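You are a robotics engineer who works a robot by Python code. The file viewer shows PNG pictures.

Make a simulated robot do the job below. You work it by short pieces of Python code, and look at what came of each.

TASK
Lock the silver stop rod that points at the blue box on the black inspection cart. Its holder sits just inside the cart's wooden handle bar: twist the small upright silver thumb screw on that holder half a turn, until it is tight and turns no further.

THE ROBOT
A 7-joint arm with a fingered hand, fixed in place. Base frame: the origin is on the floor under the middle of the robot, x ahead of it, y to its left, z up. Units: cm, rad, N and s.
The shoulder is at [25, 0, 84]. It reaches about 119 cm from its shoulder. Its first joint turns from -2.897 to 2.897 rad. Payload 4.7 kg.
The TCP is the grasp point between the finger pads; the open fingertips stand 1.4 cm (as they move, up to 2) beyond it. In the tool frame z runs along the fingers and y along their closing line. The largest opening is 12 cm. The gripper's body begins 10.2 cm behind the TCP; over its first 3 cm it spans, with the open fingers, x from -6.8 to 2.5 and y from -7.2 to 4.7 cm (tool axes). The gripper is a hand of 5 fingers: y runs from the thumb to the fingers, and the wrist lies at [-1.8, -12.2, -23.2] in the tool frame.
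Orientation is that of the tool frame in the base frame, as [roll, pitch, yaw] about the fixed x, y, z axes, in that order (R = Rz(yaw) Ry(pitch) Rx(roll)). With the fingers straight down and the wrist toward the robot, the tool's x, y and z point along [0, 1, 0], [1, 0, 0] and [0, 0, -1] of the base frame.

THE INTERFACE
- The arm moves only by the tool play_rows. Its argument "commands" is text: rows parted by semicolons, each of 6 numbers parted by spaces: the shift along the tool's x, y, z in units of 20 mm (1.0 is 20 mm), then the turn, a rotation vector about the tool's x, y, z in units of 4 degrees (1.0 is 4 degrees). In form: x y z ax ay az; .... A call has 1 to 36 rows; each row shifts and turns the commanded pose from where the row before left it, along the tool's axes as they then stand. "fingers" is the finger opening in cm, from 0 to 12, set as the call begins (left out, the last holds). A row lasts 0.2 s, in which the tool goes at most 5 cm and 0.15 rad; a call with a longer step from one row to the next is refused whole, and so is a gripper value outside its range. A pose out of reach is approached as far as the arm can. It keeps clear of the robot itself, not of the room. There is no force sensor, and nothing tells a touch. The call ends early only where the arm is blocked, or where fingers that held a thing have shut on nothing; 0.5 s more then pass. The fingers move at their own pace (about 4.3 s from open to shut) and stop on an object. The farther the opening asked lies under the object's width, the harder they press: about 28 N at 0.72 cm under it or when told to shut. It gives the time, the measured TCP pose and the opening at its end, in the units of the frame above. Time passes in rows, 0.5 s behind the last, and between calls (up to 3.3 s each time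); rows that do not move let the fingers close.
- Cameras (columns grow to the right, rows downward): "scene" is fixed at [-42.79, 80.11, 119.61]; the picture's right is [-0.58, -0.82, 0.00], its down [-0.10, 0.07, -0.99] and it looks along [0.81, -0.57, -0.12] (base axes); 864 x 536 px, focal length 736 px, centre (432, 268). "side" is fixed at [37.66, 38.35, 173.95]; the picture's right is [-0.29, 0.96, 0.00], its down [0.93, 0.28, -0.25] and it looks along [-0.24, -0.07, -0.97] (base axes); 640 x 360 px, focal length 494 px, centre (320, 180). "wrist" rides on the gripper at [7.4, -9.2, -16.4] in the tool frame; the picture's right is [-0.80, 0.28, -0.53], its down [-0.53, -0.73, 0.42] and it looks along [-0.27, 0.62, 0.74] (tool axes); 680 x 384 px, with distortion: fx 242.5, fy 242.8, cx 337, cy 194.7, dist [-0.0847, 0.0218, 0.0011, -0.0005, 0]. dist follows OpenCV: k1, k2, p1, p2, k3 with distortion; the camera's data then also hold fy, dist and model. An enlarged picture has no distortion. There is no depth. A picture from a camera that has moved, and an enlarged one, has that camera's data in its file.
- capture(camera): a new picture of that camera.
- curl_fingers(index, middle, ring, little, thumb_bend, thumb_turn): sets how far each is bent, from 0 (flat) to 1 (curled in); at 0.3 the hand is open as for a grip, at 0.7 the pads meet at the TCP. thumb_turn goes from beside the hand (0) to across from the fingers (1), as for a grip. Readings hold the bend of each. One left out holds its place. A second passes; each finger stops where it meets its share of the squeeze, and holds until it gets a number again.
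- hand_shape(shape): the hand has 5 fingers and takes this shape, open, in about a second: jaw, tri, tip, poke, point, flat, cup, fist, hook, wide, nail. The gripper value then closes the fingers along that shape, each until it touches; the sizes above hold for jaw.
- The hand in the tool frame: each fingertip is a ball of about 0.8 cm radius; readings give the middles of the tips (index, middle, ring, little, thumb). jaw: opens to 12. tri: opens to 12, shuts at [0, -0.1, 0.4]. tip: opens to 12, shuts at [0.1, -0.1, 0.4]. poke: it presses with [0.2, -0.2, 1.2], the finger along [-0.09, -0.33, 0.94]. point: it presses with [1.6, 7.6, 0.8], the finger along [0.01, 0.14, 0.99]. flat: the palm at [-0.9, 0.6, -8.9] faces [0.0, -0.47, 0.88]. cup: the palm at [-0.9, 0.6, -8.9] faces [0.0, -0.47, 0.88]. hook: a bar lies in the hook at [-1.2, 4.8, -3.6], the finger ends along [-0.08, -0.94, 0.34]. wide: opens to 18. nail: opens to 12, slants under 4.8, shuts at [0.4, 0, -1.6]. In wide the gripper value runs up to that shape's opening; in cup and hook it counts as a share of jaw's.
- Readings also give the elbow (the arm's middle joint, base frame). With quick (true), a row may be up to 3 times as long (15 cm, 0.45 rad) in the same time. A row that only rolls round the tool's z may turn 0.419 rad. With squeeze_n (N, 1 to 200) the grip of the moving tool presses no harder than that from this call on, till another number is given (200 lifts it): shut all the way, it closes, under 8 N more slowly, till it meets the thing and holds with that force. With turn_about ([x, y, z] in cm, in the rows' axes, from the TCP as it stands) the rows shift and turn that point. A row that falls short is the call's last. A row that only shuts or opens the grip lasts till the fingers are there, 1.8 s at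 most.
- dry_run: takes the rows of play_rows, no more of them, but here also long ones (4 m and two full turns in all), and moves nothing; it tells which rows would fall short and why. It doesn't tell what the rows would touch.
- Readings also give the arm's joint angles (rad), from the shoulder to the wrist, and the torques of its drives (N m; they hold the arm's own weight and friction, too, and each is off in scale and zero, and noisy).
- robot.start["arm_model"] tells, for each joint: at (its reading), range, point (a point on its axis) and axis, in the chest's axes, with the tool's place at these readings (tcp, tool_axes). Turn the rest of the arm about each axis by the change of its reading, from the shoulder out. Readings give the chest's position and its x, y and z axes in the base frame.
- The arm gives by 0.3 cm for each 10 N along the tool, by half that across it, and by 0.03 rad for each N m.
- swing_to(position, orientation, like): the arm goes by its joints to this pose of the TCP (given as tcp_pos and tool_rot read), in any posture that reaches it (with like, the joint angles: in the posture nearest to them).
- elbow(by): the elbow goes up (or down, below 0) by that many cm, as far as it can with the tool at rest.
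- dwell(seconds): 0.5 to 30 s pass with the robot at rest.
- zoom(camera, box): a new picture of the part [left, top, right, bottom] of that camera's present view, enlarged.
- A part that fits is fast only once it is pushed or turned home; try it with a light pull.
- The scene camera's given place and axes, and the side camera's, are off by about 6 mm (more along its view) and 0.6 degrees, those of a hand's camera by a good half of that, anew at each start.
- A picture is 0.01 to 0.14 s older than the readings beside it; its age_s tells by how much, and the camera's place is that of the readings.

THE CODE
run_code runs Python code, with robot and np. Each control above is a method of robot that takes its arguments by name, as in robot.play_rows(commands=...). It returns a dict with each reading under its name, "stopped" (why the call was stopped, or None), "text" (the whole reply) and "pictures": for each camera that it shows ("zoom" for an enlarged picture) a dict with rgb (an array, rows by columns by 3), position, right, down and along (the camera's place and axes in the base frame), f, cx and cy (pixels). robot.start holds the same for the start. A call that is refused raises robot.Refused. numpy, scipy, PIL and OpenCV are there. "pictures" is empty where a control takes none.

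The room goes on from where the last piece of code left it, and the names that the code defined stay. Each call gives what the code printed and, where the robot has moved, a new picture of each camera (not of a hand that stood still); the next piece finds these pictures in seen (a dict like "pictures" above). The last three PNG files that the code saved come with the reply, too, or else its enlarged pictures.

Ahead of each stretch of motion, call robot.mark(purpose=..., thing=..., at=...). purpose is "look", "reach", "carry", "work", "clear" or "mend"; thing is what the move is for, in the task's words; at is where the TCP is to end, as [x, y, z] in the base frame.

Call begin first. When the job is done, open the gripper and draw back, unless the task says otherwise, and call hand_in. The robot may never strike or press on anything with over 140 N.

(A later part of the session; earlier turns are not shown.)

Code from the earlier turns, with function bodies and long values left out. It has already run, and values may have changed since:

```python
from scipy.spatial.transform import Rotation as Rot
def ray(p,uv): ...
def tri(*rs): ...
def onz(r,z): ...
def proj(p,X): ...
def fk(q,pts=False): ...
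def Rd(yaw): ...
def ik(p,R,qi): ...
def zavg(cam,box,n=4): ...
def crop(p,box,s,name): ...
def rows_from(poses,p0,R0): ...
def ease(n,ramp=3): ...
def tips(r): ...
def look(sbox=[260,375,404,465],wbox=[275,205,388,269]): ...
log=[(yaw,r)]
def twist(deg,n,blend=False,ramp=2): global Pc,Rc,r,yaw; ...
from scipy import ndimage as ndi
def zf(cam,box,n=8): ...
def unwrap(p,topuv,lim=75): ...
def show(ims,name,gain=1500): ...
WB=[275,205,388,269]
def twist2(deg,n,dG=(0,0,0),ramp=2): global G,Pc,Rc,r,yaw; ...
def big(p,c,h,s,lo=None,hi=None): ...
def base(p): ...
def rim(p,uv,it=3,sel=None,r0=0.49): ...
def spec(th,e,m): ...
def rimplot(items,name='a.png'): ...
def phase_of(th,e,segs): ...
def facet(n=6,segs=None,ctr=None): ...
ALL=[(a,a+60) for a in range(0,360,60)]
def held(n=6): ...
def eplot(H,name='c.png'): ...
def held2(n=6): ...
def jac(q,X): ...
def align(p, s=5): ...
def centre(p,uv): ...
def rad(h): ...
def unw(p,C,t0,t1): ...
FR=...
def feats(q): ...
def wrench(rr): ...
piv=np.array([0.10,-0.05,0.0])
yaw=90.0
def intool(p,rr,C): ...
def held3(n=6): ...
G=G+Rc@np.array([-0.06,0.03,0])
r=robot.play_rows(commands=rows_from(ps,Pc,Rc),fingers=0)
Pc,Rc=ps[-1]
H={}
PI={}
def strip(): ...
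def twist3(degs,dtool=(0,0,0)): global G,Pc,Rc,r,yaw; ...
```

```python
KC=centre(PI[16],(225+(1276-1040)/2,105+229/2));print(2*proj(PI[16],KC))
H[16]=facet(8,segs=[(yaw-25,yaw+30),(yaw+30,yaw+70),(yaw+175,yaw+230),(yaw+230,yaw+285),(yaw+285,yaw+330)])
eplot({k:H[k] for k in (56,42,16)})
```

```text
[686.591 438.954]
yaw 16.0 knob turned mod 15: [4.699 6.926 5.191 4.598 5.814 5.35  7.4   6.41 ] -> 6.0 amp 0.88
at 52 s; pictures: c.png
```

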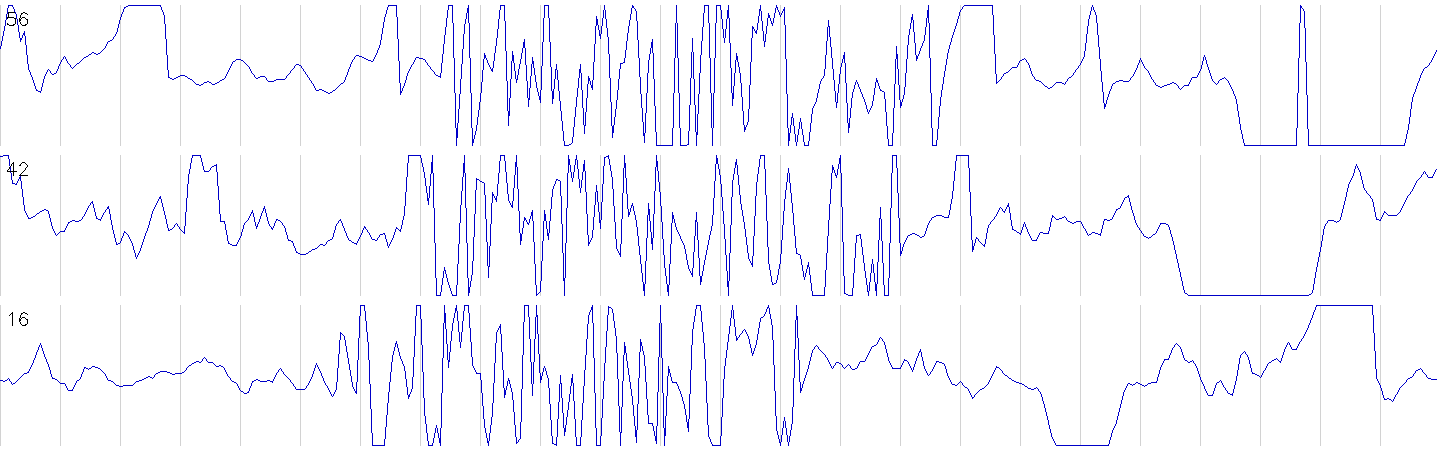

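```python
Gn=np.array([30.62,43.53,91.45]);piv=np.array([0.08,-0.05,0.0])
robot.mark(purpose='work',thing='silver thumb screw on the stop rod holder',at=Gn.tolist())
ps=[(Pc,Rc)]*4
for s in ease(13,3):
    R=Rd(yaw+(100-yaw)*s);ps.append((G+(Gn-G)*s-R@piv,R))
r=robot.play_rows(commands=rows_from(ps,Pc,Rc),fingers=1.8);Pc,Rc=ps[-1];yaw=100.0;G=Gn;print(r['text'],Pc)
FR.append((r['joint angles'],r['joint torques']));print(wrench(r))
w15,s15=look()
def findc(p,uv0,segs,w=.5):
    C=onz(ray(p,uv0),91.47);a=p.get('fl',p['rgb']).astype(float)
    th=np.radians(np.concatenate([np.arange(a0,b0,4) for a0,b0 in segs]))
    dd=np.arange(-w,w,.012);DX,DY,TH=np.meshgrid(dd,dd,th,indexing='ij');v=[]
    for rr in (0.46,0.49):
        d=np.stack([C[0]+DX+rr*np.cos(TH),C[1]+DY+rr*np.sin(TH),0*TH+C[2]],-1)-p['position'];z=d@p['along']
        uv=[p['cy']+p['f']*(d@p['down'])/z-.5,p['cx']+p['f']*(d@p['right'])/z-.5]
        v.append(np.array([ndi.map_coordinates(a[...,c],uv,order=1) for c in range(3)]))
    s=np.log(3+np.linalg.norm(v[0]-v[1],axis=0)).sum(-1);i,j=np.unravel_index(s.argmax(),s.shape)
    return C+[dd[i],dd[j],0]
KC=findc(w15,(362,233),ALL);print(2*proj(w15,KC));_=facet(8,segs=ALL)
```

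```text
time_s: 57.1
tcp_pos: [30.6, 43.58, 91.56]
tool_rot: [3.141, -0.004, 1.746]
finger_gap: 2.1
shape: tip
bend: [0.64, 0.93, 0.95, 0.96, 0.63, 1.0]
fingertips: [[0.06, 1.69, 0.51], [-1.04, -0.49, -5.64], [-2.98, -0.77, -6.64], [-4.24, -0.92, -7.32], [-0.04, -1.94, 0.28]]
joint angles: [-1.724, -0.185, 0.204, 2.065, -0.717, 1.154, 1.885]
joint torques: [1.01, -12.76, -15.6, -14.02, -1.14, 0.35, 0.23]
elbow: [24.9, 0.22, 132.04]
joints allow a turn about the tool's z of: [1.571, -1.047]
chest position: [25.02, 0.08, 83.98]
chest axes: [[1.0, 0.0, -0.0001], [0.0, 1.0, -0.0001], [0.0001, 0.0001, 1.0]] [30.683 43.46  91.45 ]
(array([ 0.615, -0.072, -0.345]), np.float64(0.117), 3.5)
wrist x2 [716.481 498.921] [744.223 301.839] [619.392 755.114]
scene x3 [594.32  527.058] [417.608 515.639] [775.66  613.353]
[704.778 486.201]
yaw 100.0 knob turned mod 15: [5.39  5.333 5.088 5.21  4.96  5.049 5.534 4.901] -> 5.0 amp 1.33
at 57 s; pictures: scene, wrist, side, a.png, b.png
```

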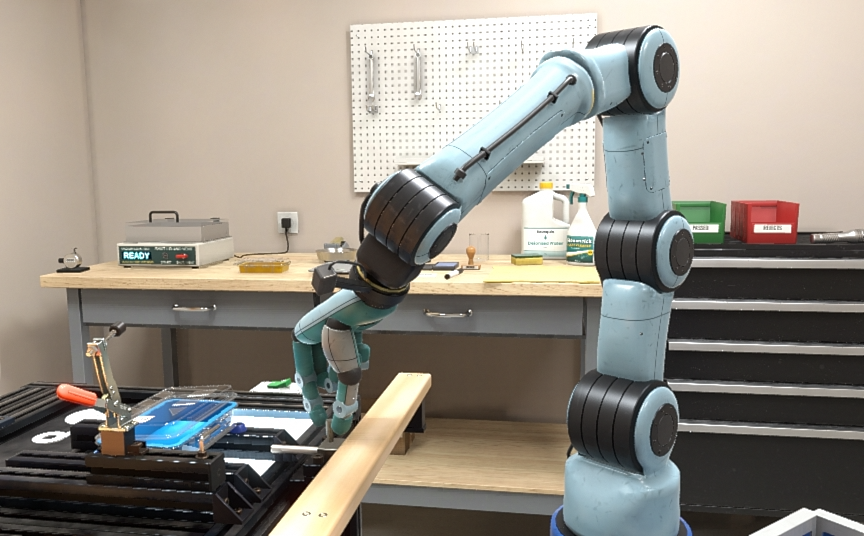

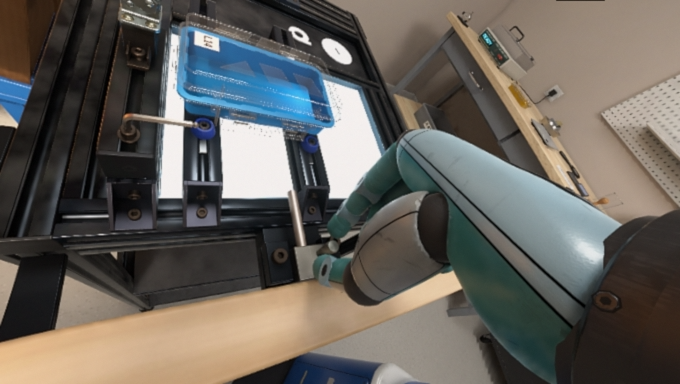

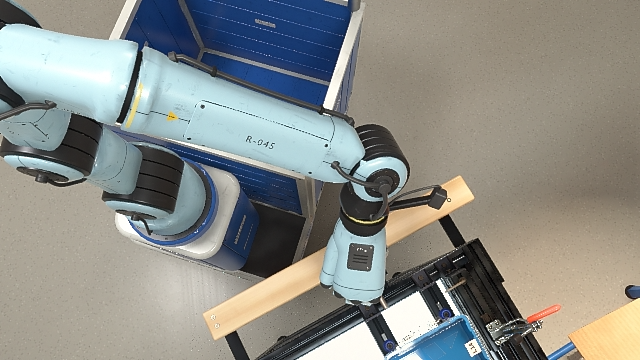

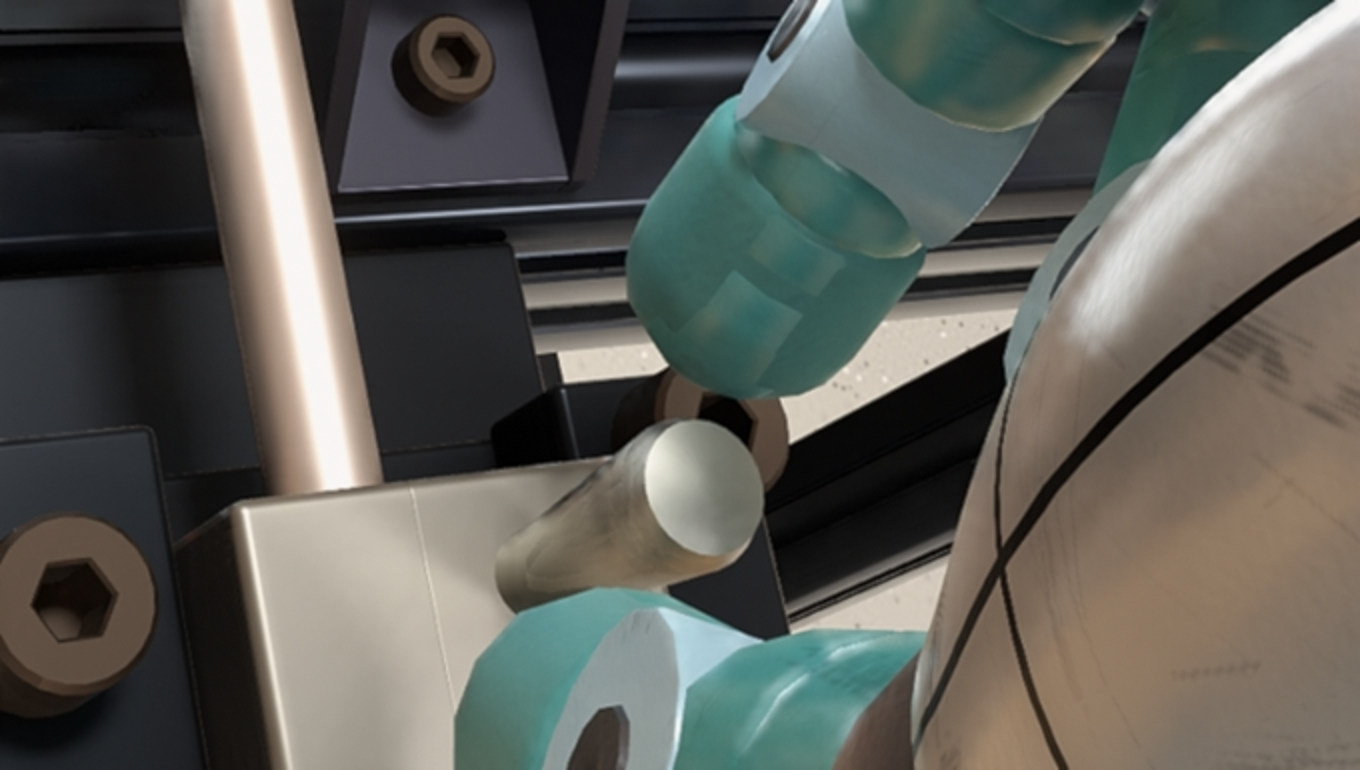

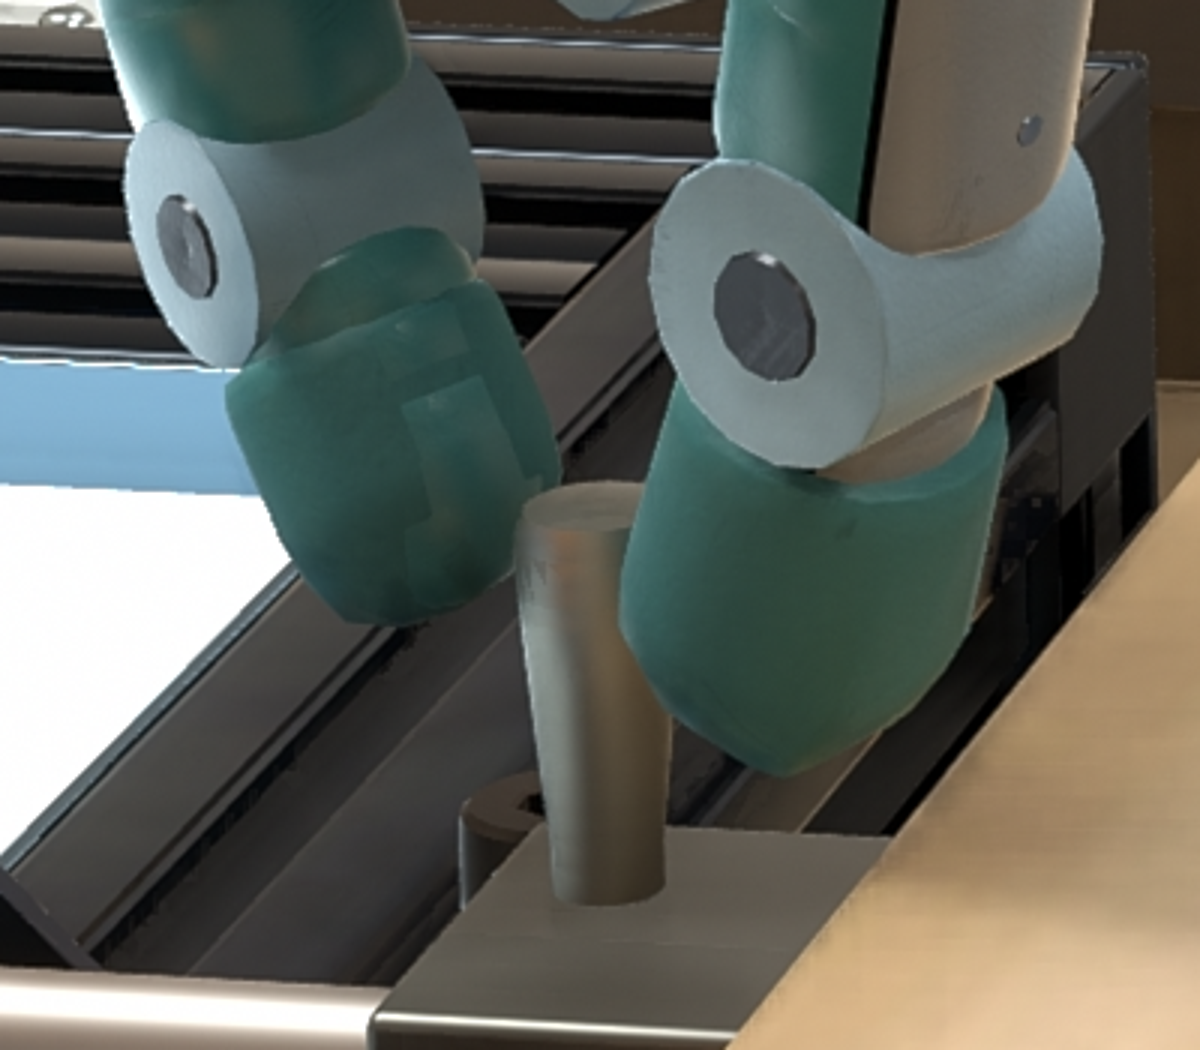

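```python
def held4(n=8):
    p=zf('wrist',WB,3);segs=[(yaw-40,yaw-5),(yaw-5,yaw+30),(yaw+195,yaw+250)]
    C=findc(p,(360,236),segs);print('centre px',2*proj(p,C),'wrench',wrench(r))
    return facet(n,segs=segs,ctr=C),p
G=G+Rc@np.array([-0.03,0,0.22])
robot.mark(purpose='work',thing='silver thumb screw on the stop rod holder',at=G.tolist())
ps=[(G-Rc@piv,Rc)]*4
r=robot.play_rows(commands=rows_from(ps,Pc,Rc),fingers=0);Pc,Rc=ps[-1];print(r['text'],Pc)
H={};PI={}
H[100],PI[100]=held4()
pre=np.zeros(3)
def twist4(deg,n,newpre):
    global Pc,Rc,yaw,r,pre
    ps=[];newpre=np.array(newpre,float)
    for s in np.arange(1,n+1)/n:
        R=Rd(yaw-deg*s);ps.append((G-R@piv+R@(pre+(newpre-pre)*s),R))
    r=robot.play_rows(commands=rows_from(ps,Pc,Rc));Pc,Rc=ps[-1];yaw-=deg;pre=newpre;log.append((yaw,r));print(r['text'],r['stopped'],'\ncmd',Pc,np.radians(yaw))
twist4(18,6,(0.2,0.6,0))
H[82],PI[82]=held4()
s=zf('scene',[260,375,404,465],1);crop(s,(220,100,620,450),2,'b.png')
strip()
```

```text
time_s: 58.5
tcp_pos: [30.68, 43.53, 91.28]
tool_rot: [3.139, -0.005, 1.744]
finger_gap: 0.72
shape: tip
bend: [0.69, 0.96, 0.98, 0.99, 0.67, 1.0]
fingertips: [[0.17, 1.06, 0.36], [-0.99, -0.38, -6.01], [-2.99, -0.81, -7.09], [-4.29, -0.93, -7.83], [-0.01, -1.25, 0.29]]
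joint angles: [-1.724, -0.185, 0.208, 2.066, -0.721, 1.148, 1.892]
joint torques: [1.06, -13.79, -16.88, -14.31, -1.07, 0.8, 0.13]
elbow: [25.02, 0.29, 132.12]
joints allow a turn about the tool's z of: [1.571, -1.047]
chest position: [25.02, 0.09, 83.98]
chest axes: [[1.0, 0.0, -0.0001], [0.0, 1.0, -0.0002], [0.0001, 0.0002, 1.0]] [30.688 43.43  91.23 ]
centre px [730.685 480.05 ] wrench (array([-1.339, -1.184, -3.007]), np.float64(0.092), 2.0)
yaw 100.0 knob turned mod 15: [4.685 5.637 4.698 5.257 5.754 4.571 5.125 5.454] -> 5.2 amp 1.52
time_s: 60.2
tcp_pos: [30.93, 43.6, 91.39]
tool_rot: [-3.137, -0.001, 1.432]
finger_gap: 0.61
shape: tip
bend: [0.71, 1.0, 1.0, 1.0, 0.66, 1.0]
fingertips: [[0.18, 0.61, 0.52], [-1.02, -0.22, -6.99], [-3.02, -0.48, -7.81], [-4.42, -0.71, -8.37], [-0.18, -1.45, 0.3]]
joint angles: [-1.716, -0.106, 0.208, 1.983, -0.637, 1.318, 2.101]
joint torques: [5.34, -16.47, -17.85, -13.29, -2.96, 2.07, 0.3]
elbow: [24.32, 3.82, 132.18]
joints allow a turn about the tool's z of: [1.222, -1.222]
chest position: [24.99, 0.09, 83.99]
chest axes: [[1.0, 0.0003, 0.0002], [-0.0003, 1.0, -0.0002], [-0.0002, 0.0002, 1.0]] None 
cmd [31.286 43.529 91.23 ] 1.4311699866353502
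centre px [729.974 526.469] wrench (array([-0.344,  8.567, -3.486]), np.float64(0.076), 1.8)
yaw 82.0 knob turned mod 15: [5.045 6.27  6.454 4.94  6.162 6.613 5.812 5.831] -> 5.9 amp 1.43
at 60 s; pictures: scene, wrist, side, b.png, a.png, c.png
```

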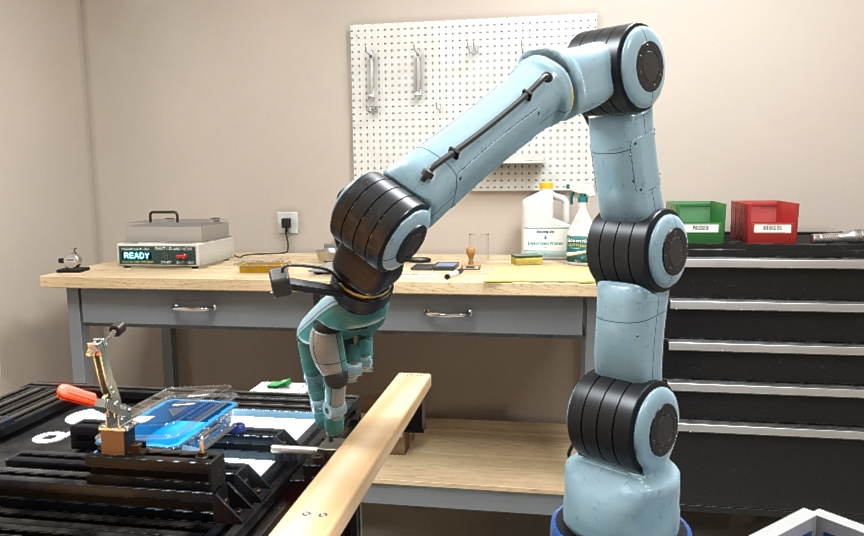

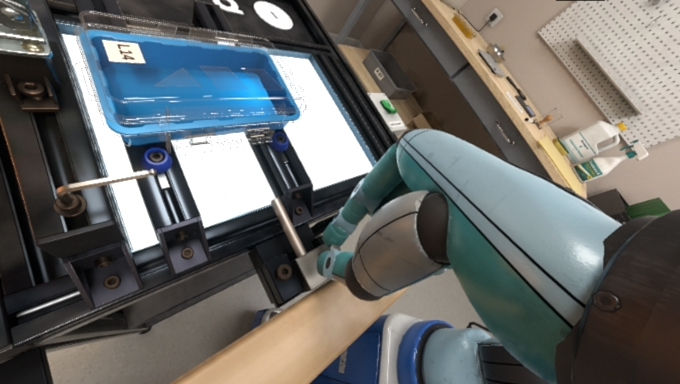

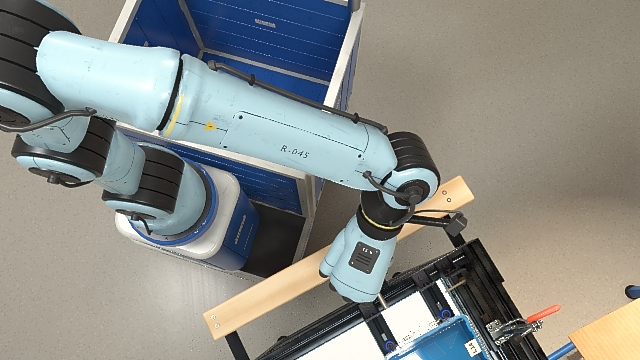

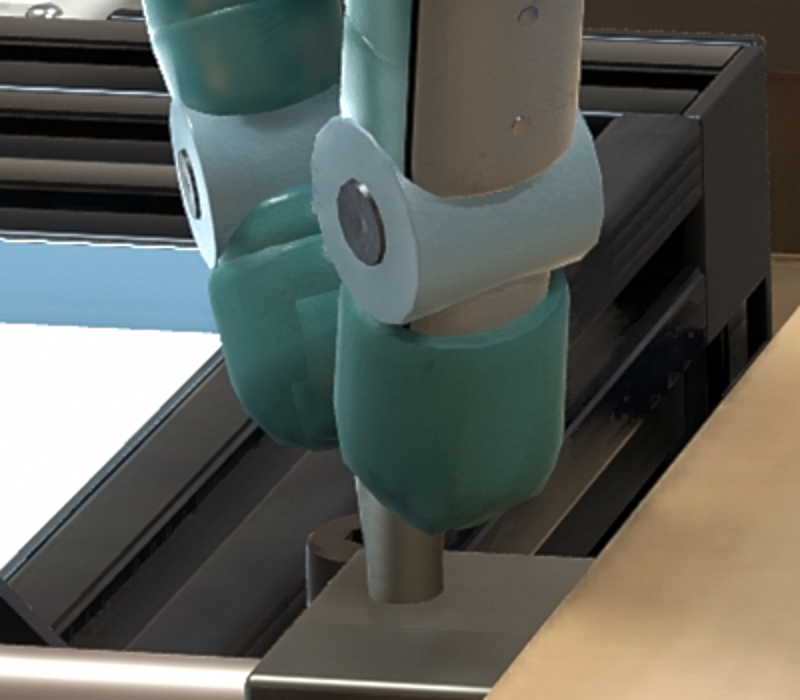

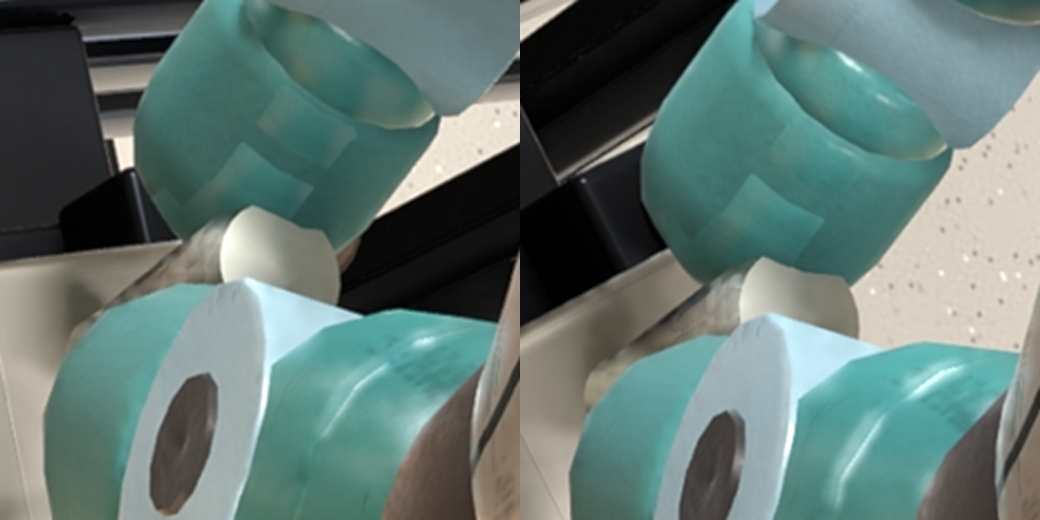

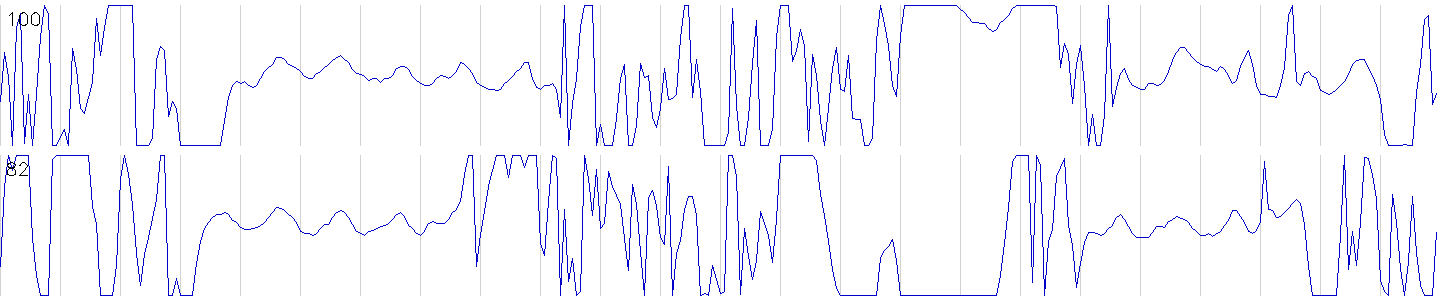

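```python
def held4(n=8):
    p=zf('wrist',WB,3);segs=[(yaw-30,yaw+28),(yaw+195,yaw+235)]
    C=findc(p,(360,262),segs);print('centre px',2*proj(p,C),'wrench',wrench(r))
    return facet(n,segs=segs,ctr=C),p
twist4(14,5,(0.15,0.95,0.2))
H[68],PI[68]=held4()
s=zf('scene',[260,375,404,465],1);crop(s,(220,100,620,450),2,'b.png')
strip()
```

```text
time_s: 61.7
tcp_pos: [31.1, 43.46, 91.2]
tool_rot: [-3.136, -0.008, 1.193]
finger_gap: 0.56
shape: tip
bend: [0.71, 1.0, 1.0, 1.0, 0.65, 1.0]
fingertips: [[0.3, 0.43, 0.31], [-1.02, -0.22, -6.99], [-3.02, -0.48, -7.81], [-4.42, -0.71, -8.37], [-0.34, -1.64, 0.39]]
joint angles: [-1.696, -0.054, 0.208, 1.925, -0.559, 1.429, 2.265]
joint torques: [6.75, -16.77, -15.2, -9.38, -2.83, 3.48, 0.29]
elbow: [24.15, 6.44, 131.75]
joints allow a turn about the tool's z of: [1.047, -1.571]
chest position: [24.99, 0.1, 83.99]
chest axes: [[1.0, 0.0002, 0.0003], [-0.0002, 1.0, -0.0003], [-0.0003, 0.0003, 1.0]] None 
cmd [31.579 43.191 91.03 ] 1.1868238913561442
centre px [729.514 545.924] wrench (array([-2.188, 13.479,  0.57 ]), np.float64(0.124), 1.3)
yaw 68.0 knob turned mod 15: [6.472 5.761 5.364 5.64  6.618 5.837 5.27  6.291] -> 5.4 amp 1.73
at 62 s; pictures: scene, wrist, side, b.png, a.png, c.png
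```

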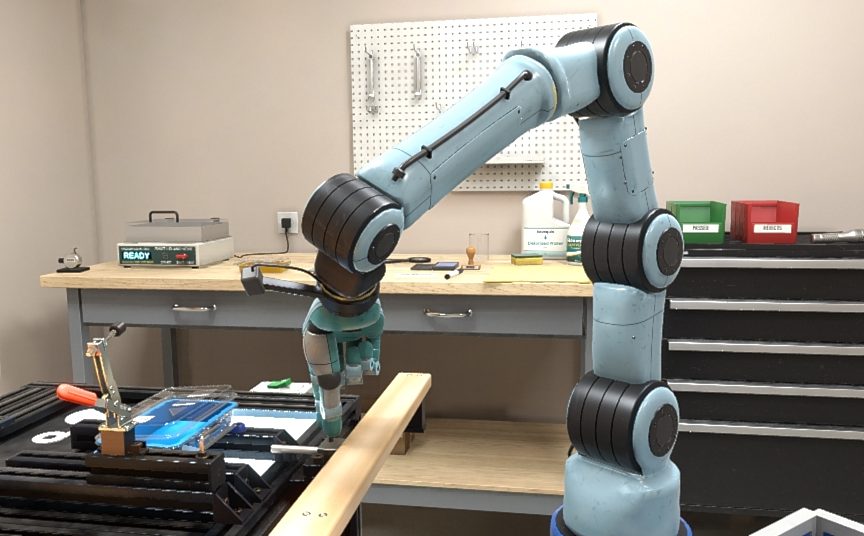

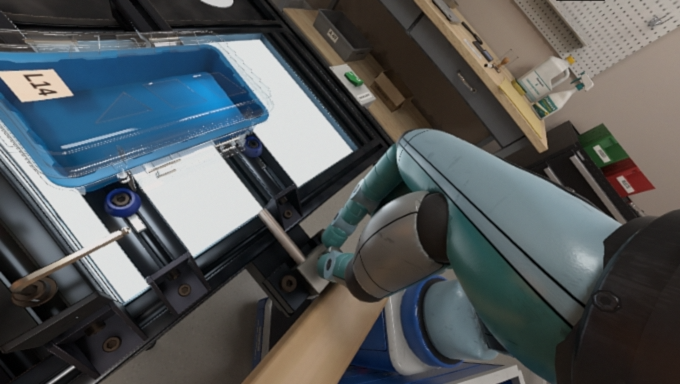

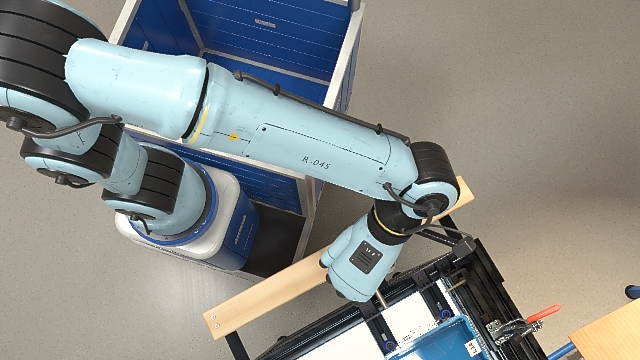

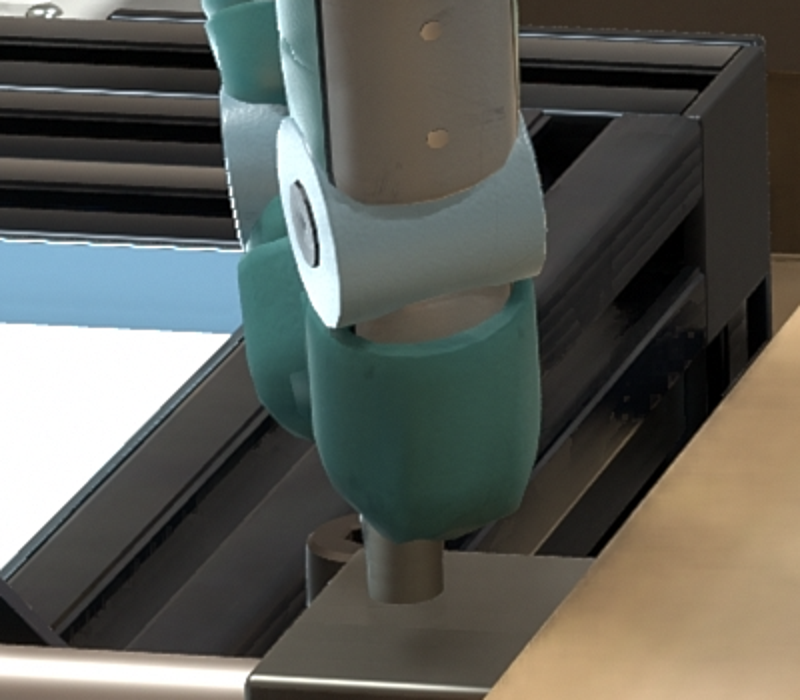

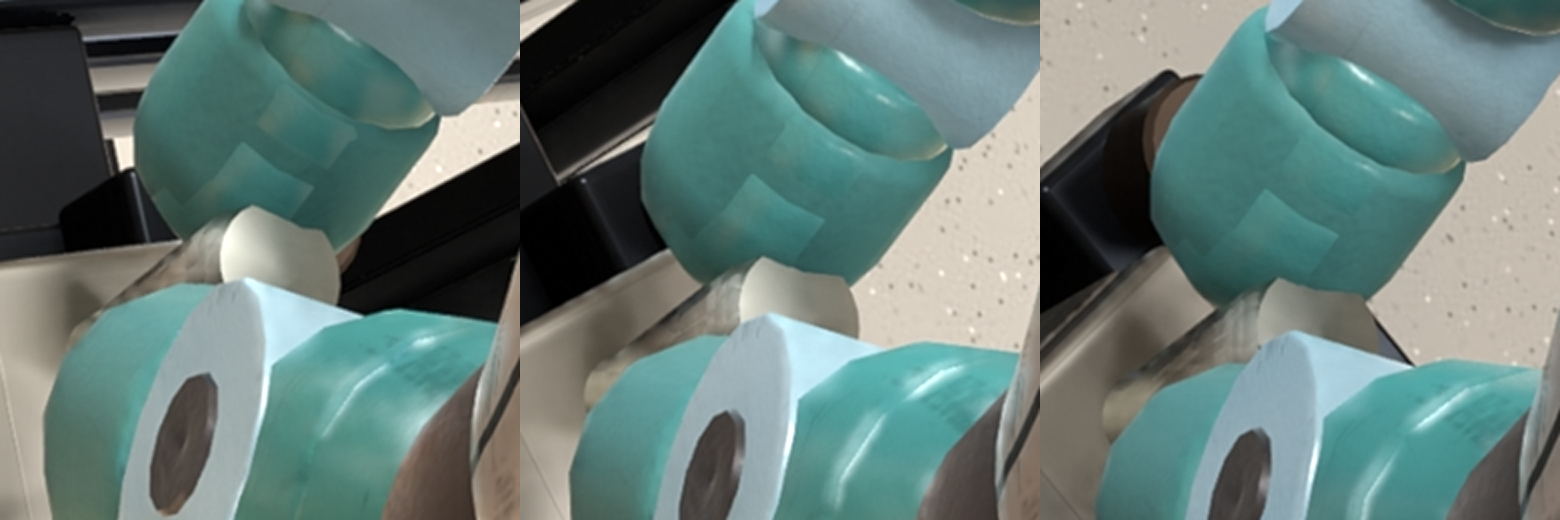

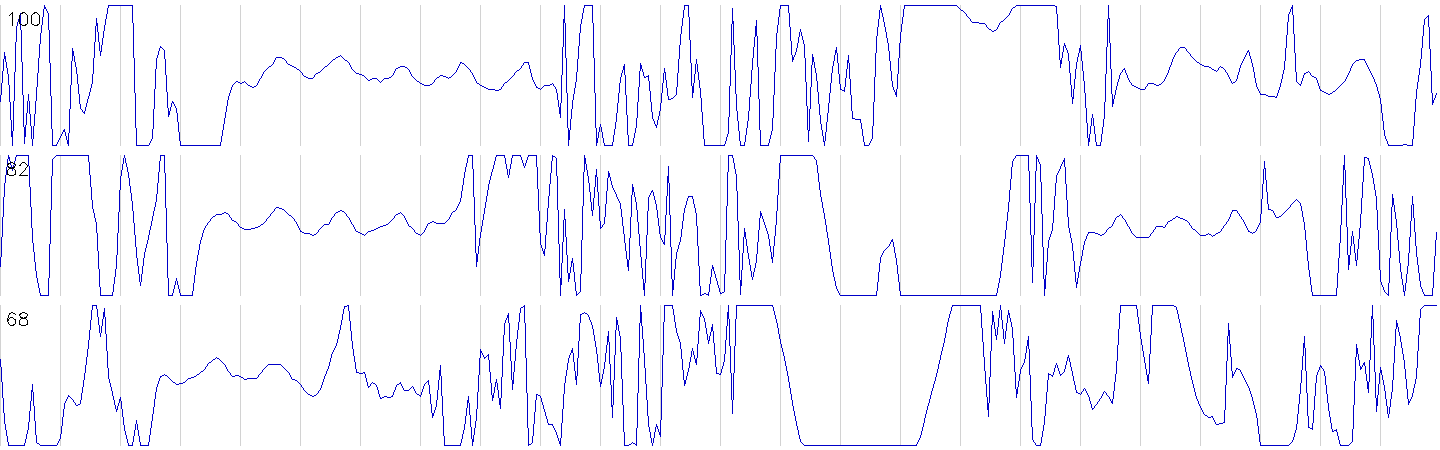

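```python
twist4(14,2,(0.03,1.05,0.2))
H[54],PI[54]=held4()
s=zf('scene',[260,375,404,465],1);crop(s,(220,100,620,450),2,'b.png')
strip()
```

```text
time_s: 63.1
tcp_pos: [31.4, 42.74, 91.12]
tool_rot: [-3.141, -0.004, 0.943]
finger_gap: 0.05
shape: tip
bend: [0.7, 0.95, 0.97, 0.98, 0.76, 0.98]
fingertips: [[0.19, 0.6, 0.37], [-0.97, -0.38, -6.04], [-2.95, -0.81, -7.06], [-4.27, -0.95, -7.74], [1.14, 0.09, -0.03]]
joint angles: [-1.663, -0.009, 0.206, 1.876, -0.471, 1.532, 2.424]
joint torques: [1.02, -17.84, -17.19, -12.83, -0.97, 0.92, 0.08]
elbow: [24.11, 8.78, 131.23]
joints allow a turn about the tool's z of: [0.873, -1.745]
chest position: [25.01, 0.08, 83.98]
chest axes: [[1.0, 0.0002, -0.0001], [-0.0002, 1.0, -0.0001], [0.0001, 0.0001, 1.0]]
stopped in row 2: the held thing left the tool; the commanded pose is now the measured one stopped in row 2: the held thing left the tool; the commanded pose is now the measured one 
cmd [31.486 42.813 91.03 ] 0.9424777960769379
centre px [658.72  496.266] wrench (array([0.409, 0.02 , 0.266]), np.float64(-0.048), 1.8)
yaw 54.0 knob turned mod 15: [1.284 2.169 3.439 1.043 3.384 4.614 4.739 9.155] -> 2.7 amp 4.85
at 63 s; pictures: scene, wrist, side, b.png, a.png, c.png
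```

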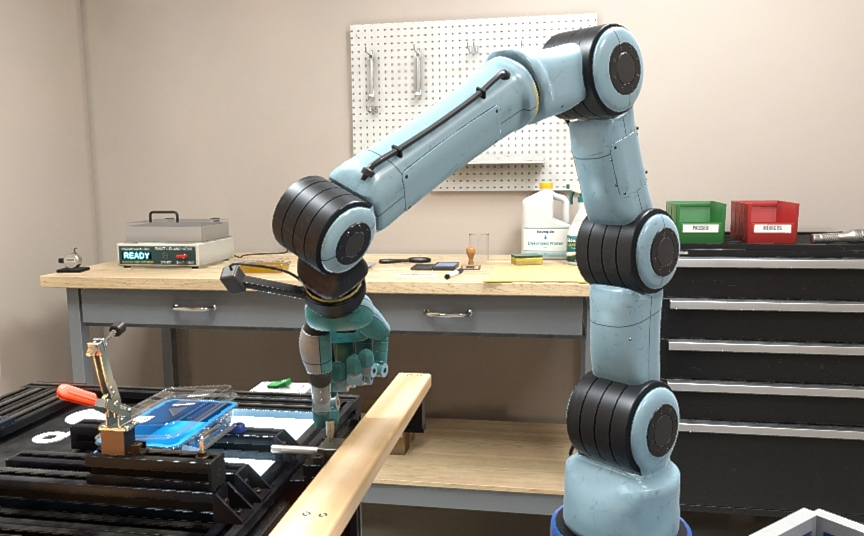

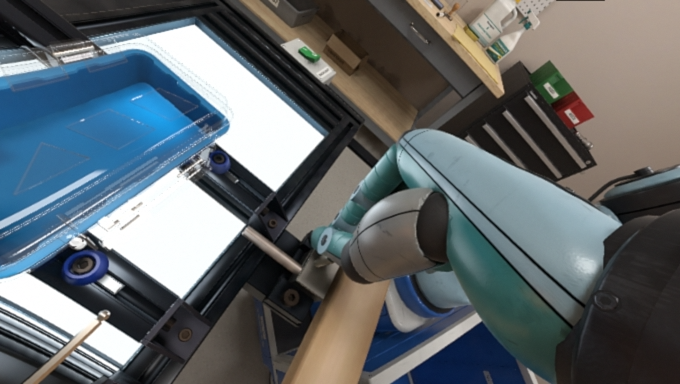

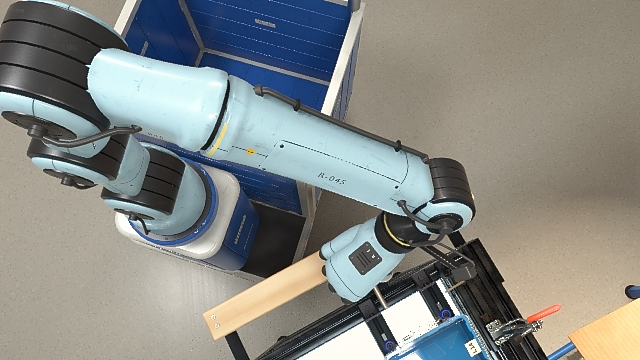

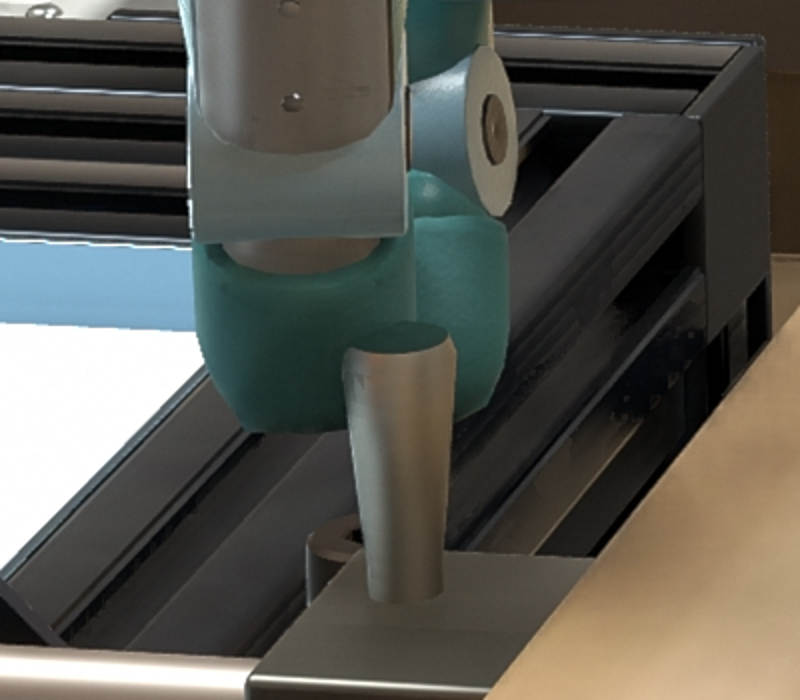

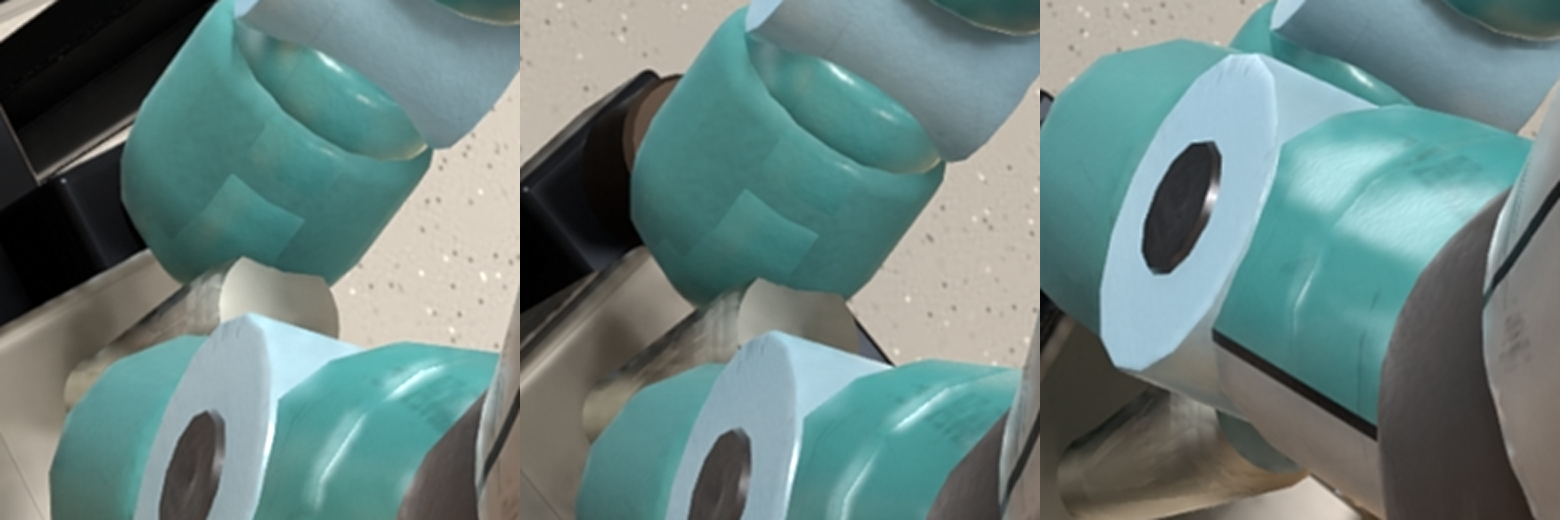

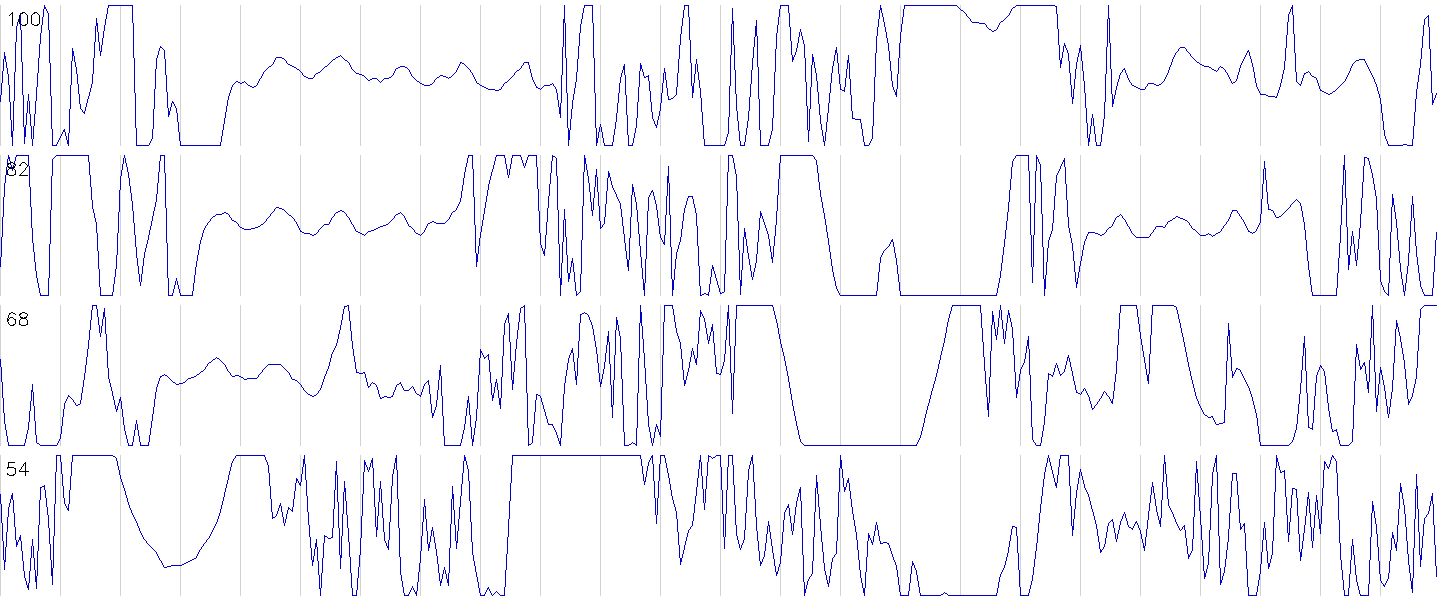

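```python
Pc=np.array(r['tcp_pos']);Rc=Rot.from_euler('xyz',r['tool_rot']).as_matrix()
Pe=np.array([30.7,43.4,93.2])
robot.mark(purpose='clear',thing='silver thumb screw on the stop rod holder',at=Pe.tolist())
R=Rd(yaw)
ps=[(Pc+[0,0,1.4],R),(Pc+[0,0,2.0],R),((Pc+[0,0,2.0]+Pe)/2,R),(Pe,R),(Pe,R),(Pe,R)]
r=robot.play_rows(commands=rows_from(ps,Pc,Rc),fingers=4);Pc,Rc=ps[-1];print(r['text'],Pc)
FR.append((r['joint angles'],r['joint torques']));print(wrench(r))
w16,s16=look()
KC=findc(w16,proj(w16,[30.62,43.58,91.47]),ALL);print(2*proj(w16,KC),KC);_=facet(8,segs=ALL)
```

```text
time_s: 64.6
tcp_pos: [30.75, 43.45, 93.11]
tool_rot: [3.141, -0.003, 0.943]
finger_gap: 3.42
shape: tip
bend: [0.52, 0.93, 0.95, 0.96, 0.55, 1.0]
fingertips: [[-0.15, 3.36, 0.66], [-0.97, -0.46, -5.72], [-3.07, -0.84, -6.55], [-4.32, -0.88, -7.35], [-0.04, -3.04, 0.27]]
joint angles: [-1.677, 0.0, 0.187, 1.838, -0.464, 1.58, 2.412]
joint torques: [1.12, -18.87, -18.08, -13.17, -0.85, 0.86, 0.14]
elbow: [24.14, 8.68, 131.49]
joints allow a turn about the tool's z of: [0.698, -1.745]
chest position: [25.02, 0.08, 83.98]
chest axes: [[1.0, 0.0, -0.0001], [0.0, 1.0, -0.0001], [0.0001, 0.0001, 1.0]] [30.7 43.4 93.2]
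(array([ 0.251, -0.915, -0.895]), np.float64(0.043), 2.9)
wrist x2 [627.47 569.79] [843.974 148.939] [601.316 915.638]
scene x3 [594.32  527.058] [690.93  189.897] [513.404 452.702]
[600.632 562.506] [30.684 43.775 91.47 ]
yaw 54.0 knob turned mod 15: [4.99  6.16  5.831 5.771 5.611 5.874 5.689 5.567] -> 5.8 amp 1.32
at 65 s; pictures: scene, wrist, side, a.png, b.png
```

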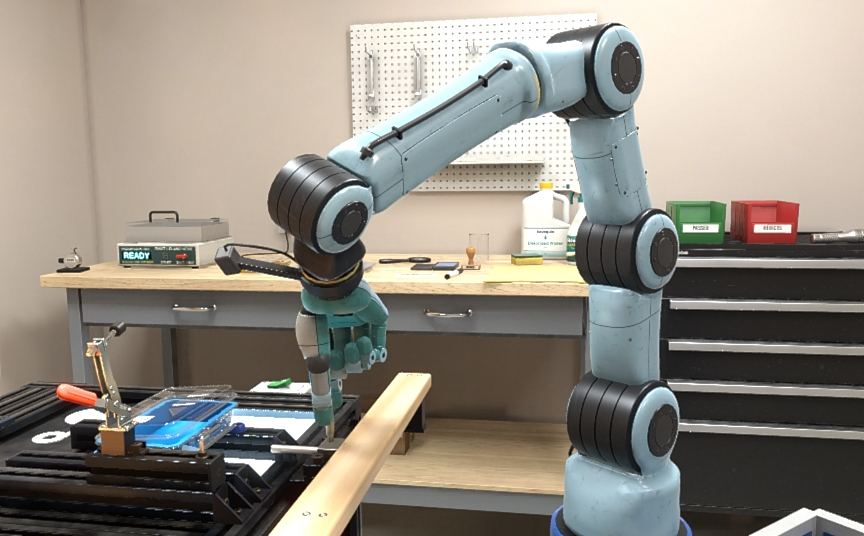

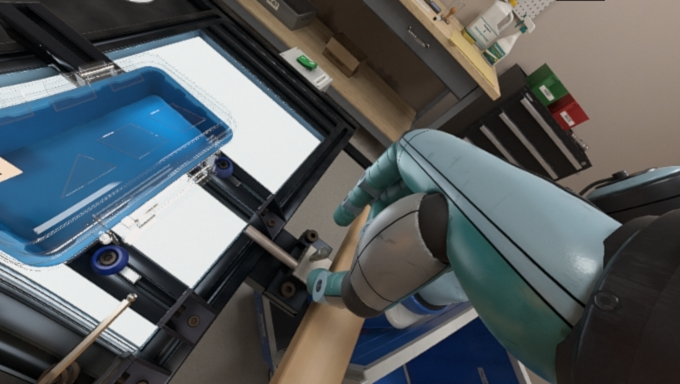

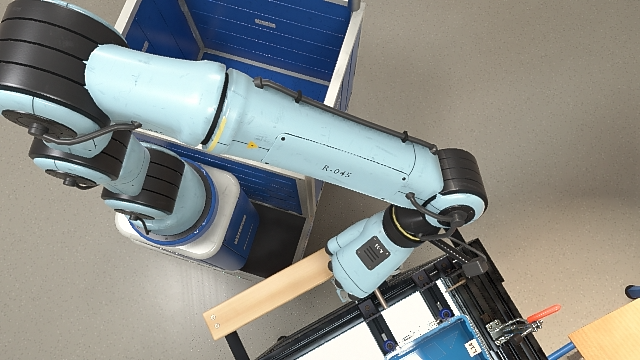

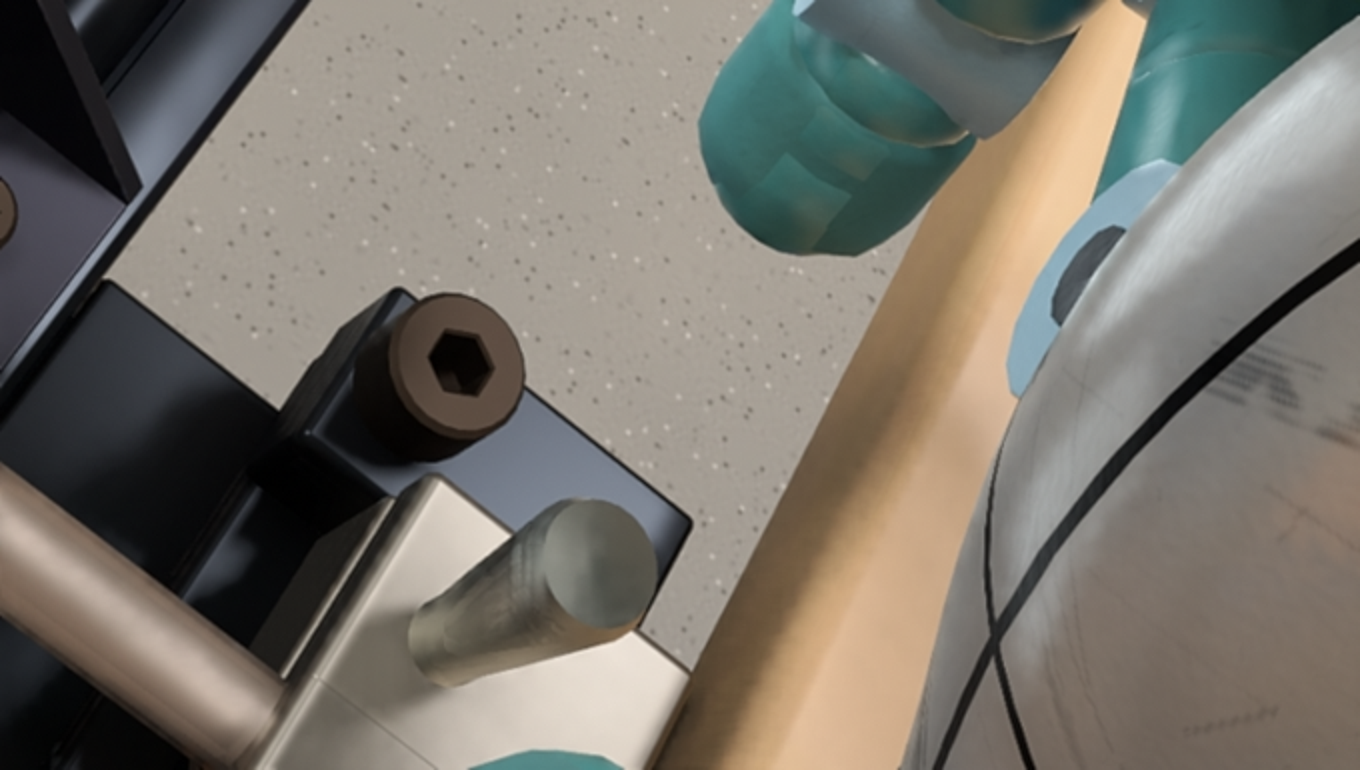

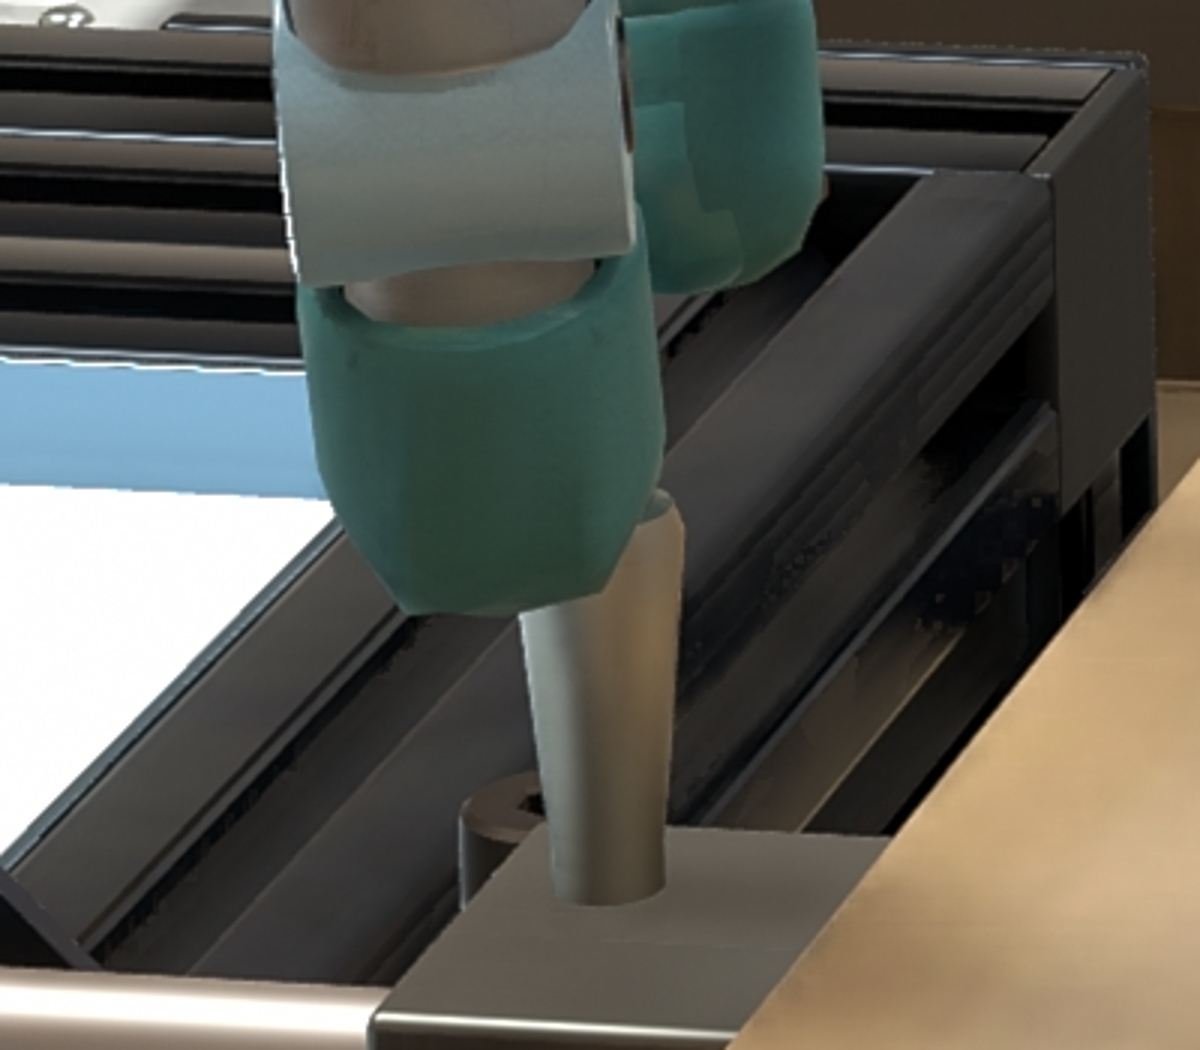

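```python
robot.mark(purpose='mend',thing='silver thumb screw on the stop rod holder',at=[30.65,43.25,91.05])
r=robot.curl_fingers(index=0.62,thumb_bend=0.62);print(r['text'])
w17,s17=look()
```

```text
time_s: 65.8
tcp_pos: [30.76, 43.45, 93.11]
tool_rot: [3.141, -0.003, 0.943]
finger_gap: 2.81
shape: fingers
bend: [0.61, 0.93, 0.95, 0.96, 0.63, 1.0]
fingertips: [[0.72, 2.16, 0.59], [-0.99, -0.48, -5.62], [-3.07, -0.84, -6.55], [-4.32, -0.88, -7.35], [0.2, -2.21, 0.39]]
joint angles: [-1.677, -0.002, 0.187, 1.838, -0.464, 1.58, 2.412]
joint torques: [1.49, -18.59, -17.55, -13.05, -0.92, 1.05, 0.1]
elbow: [24.14, 8.68, 131.49]
chest position: [25.02, 0.08, 83.98]
chest axes: [[1.0, 0.0, -0.0001], [0.0, 1.0, -0.0001], [0.0001, 0.0001, 1.0]]
wrist x2 [628.07  572.123] [715.222 214.719] [602.283 782.179]
scene x3 [594.32  527.058] [529.427 235.385] [496.604 426.378]
at 66 s; pictures: scene, wrist, side, a.png, b.png
```

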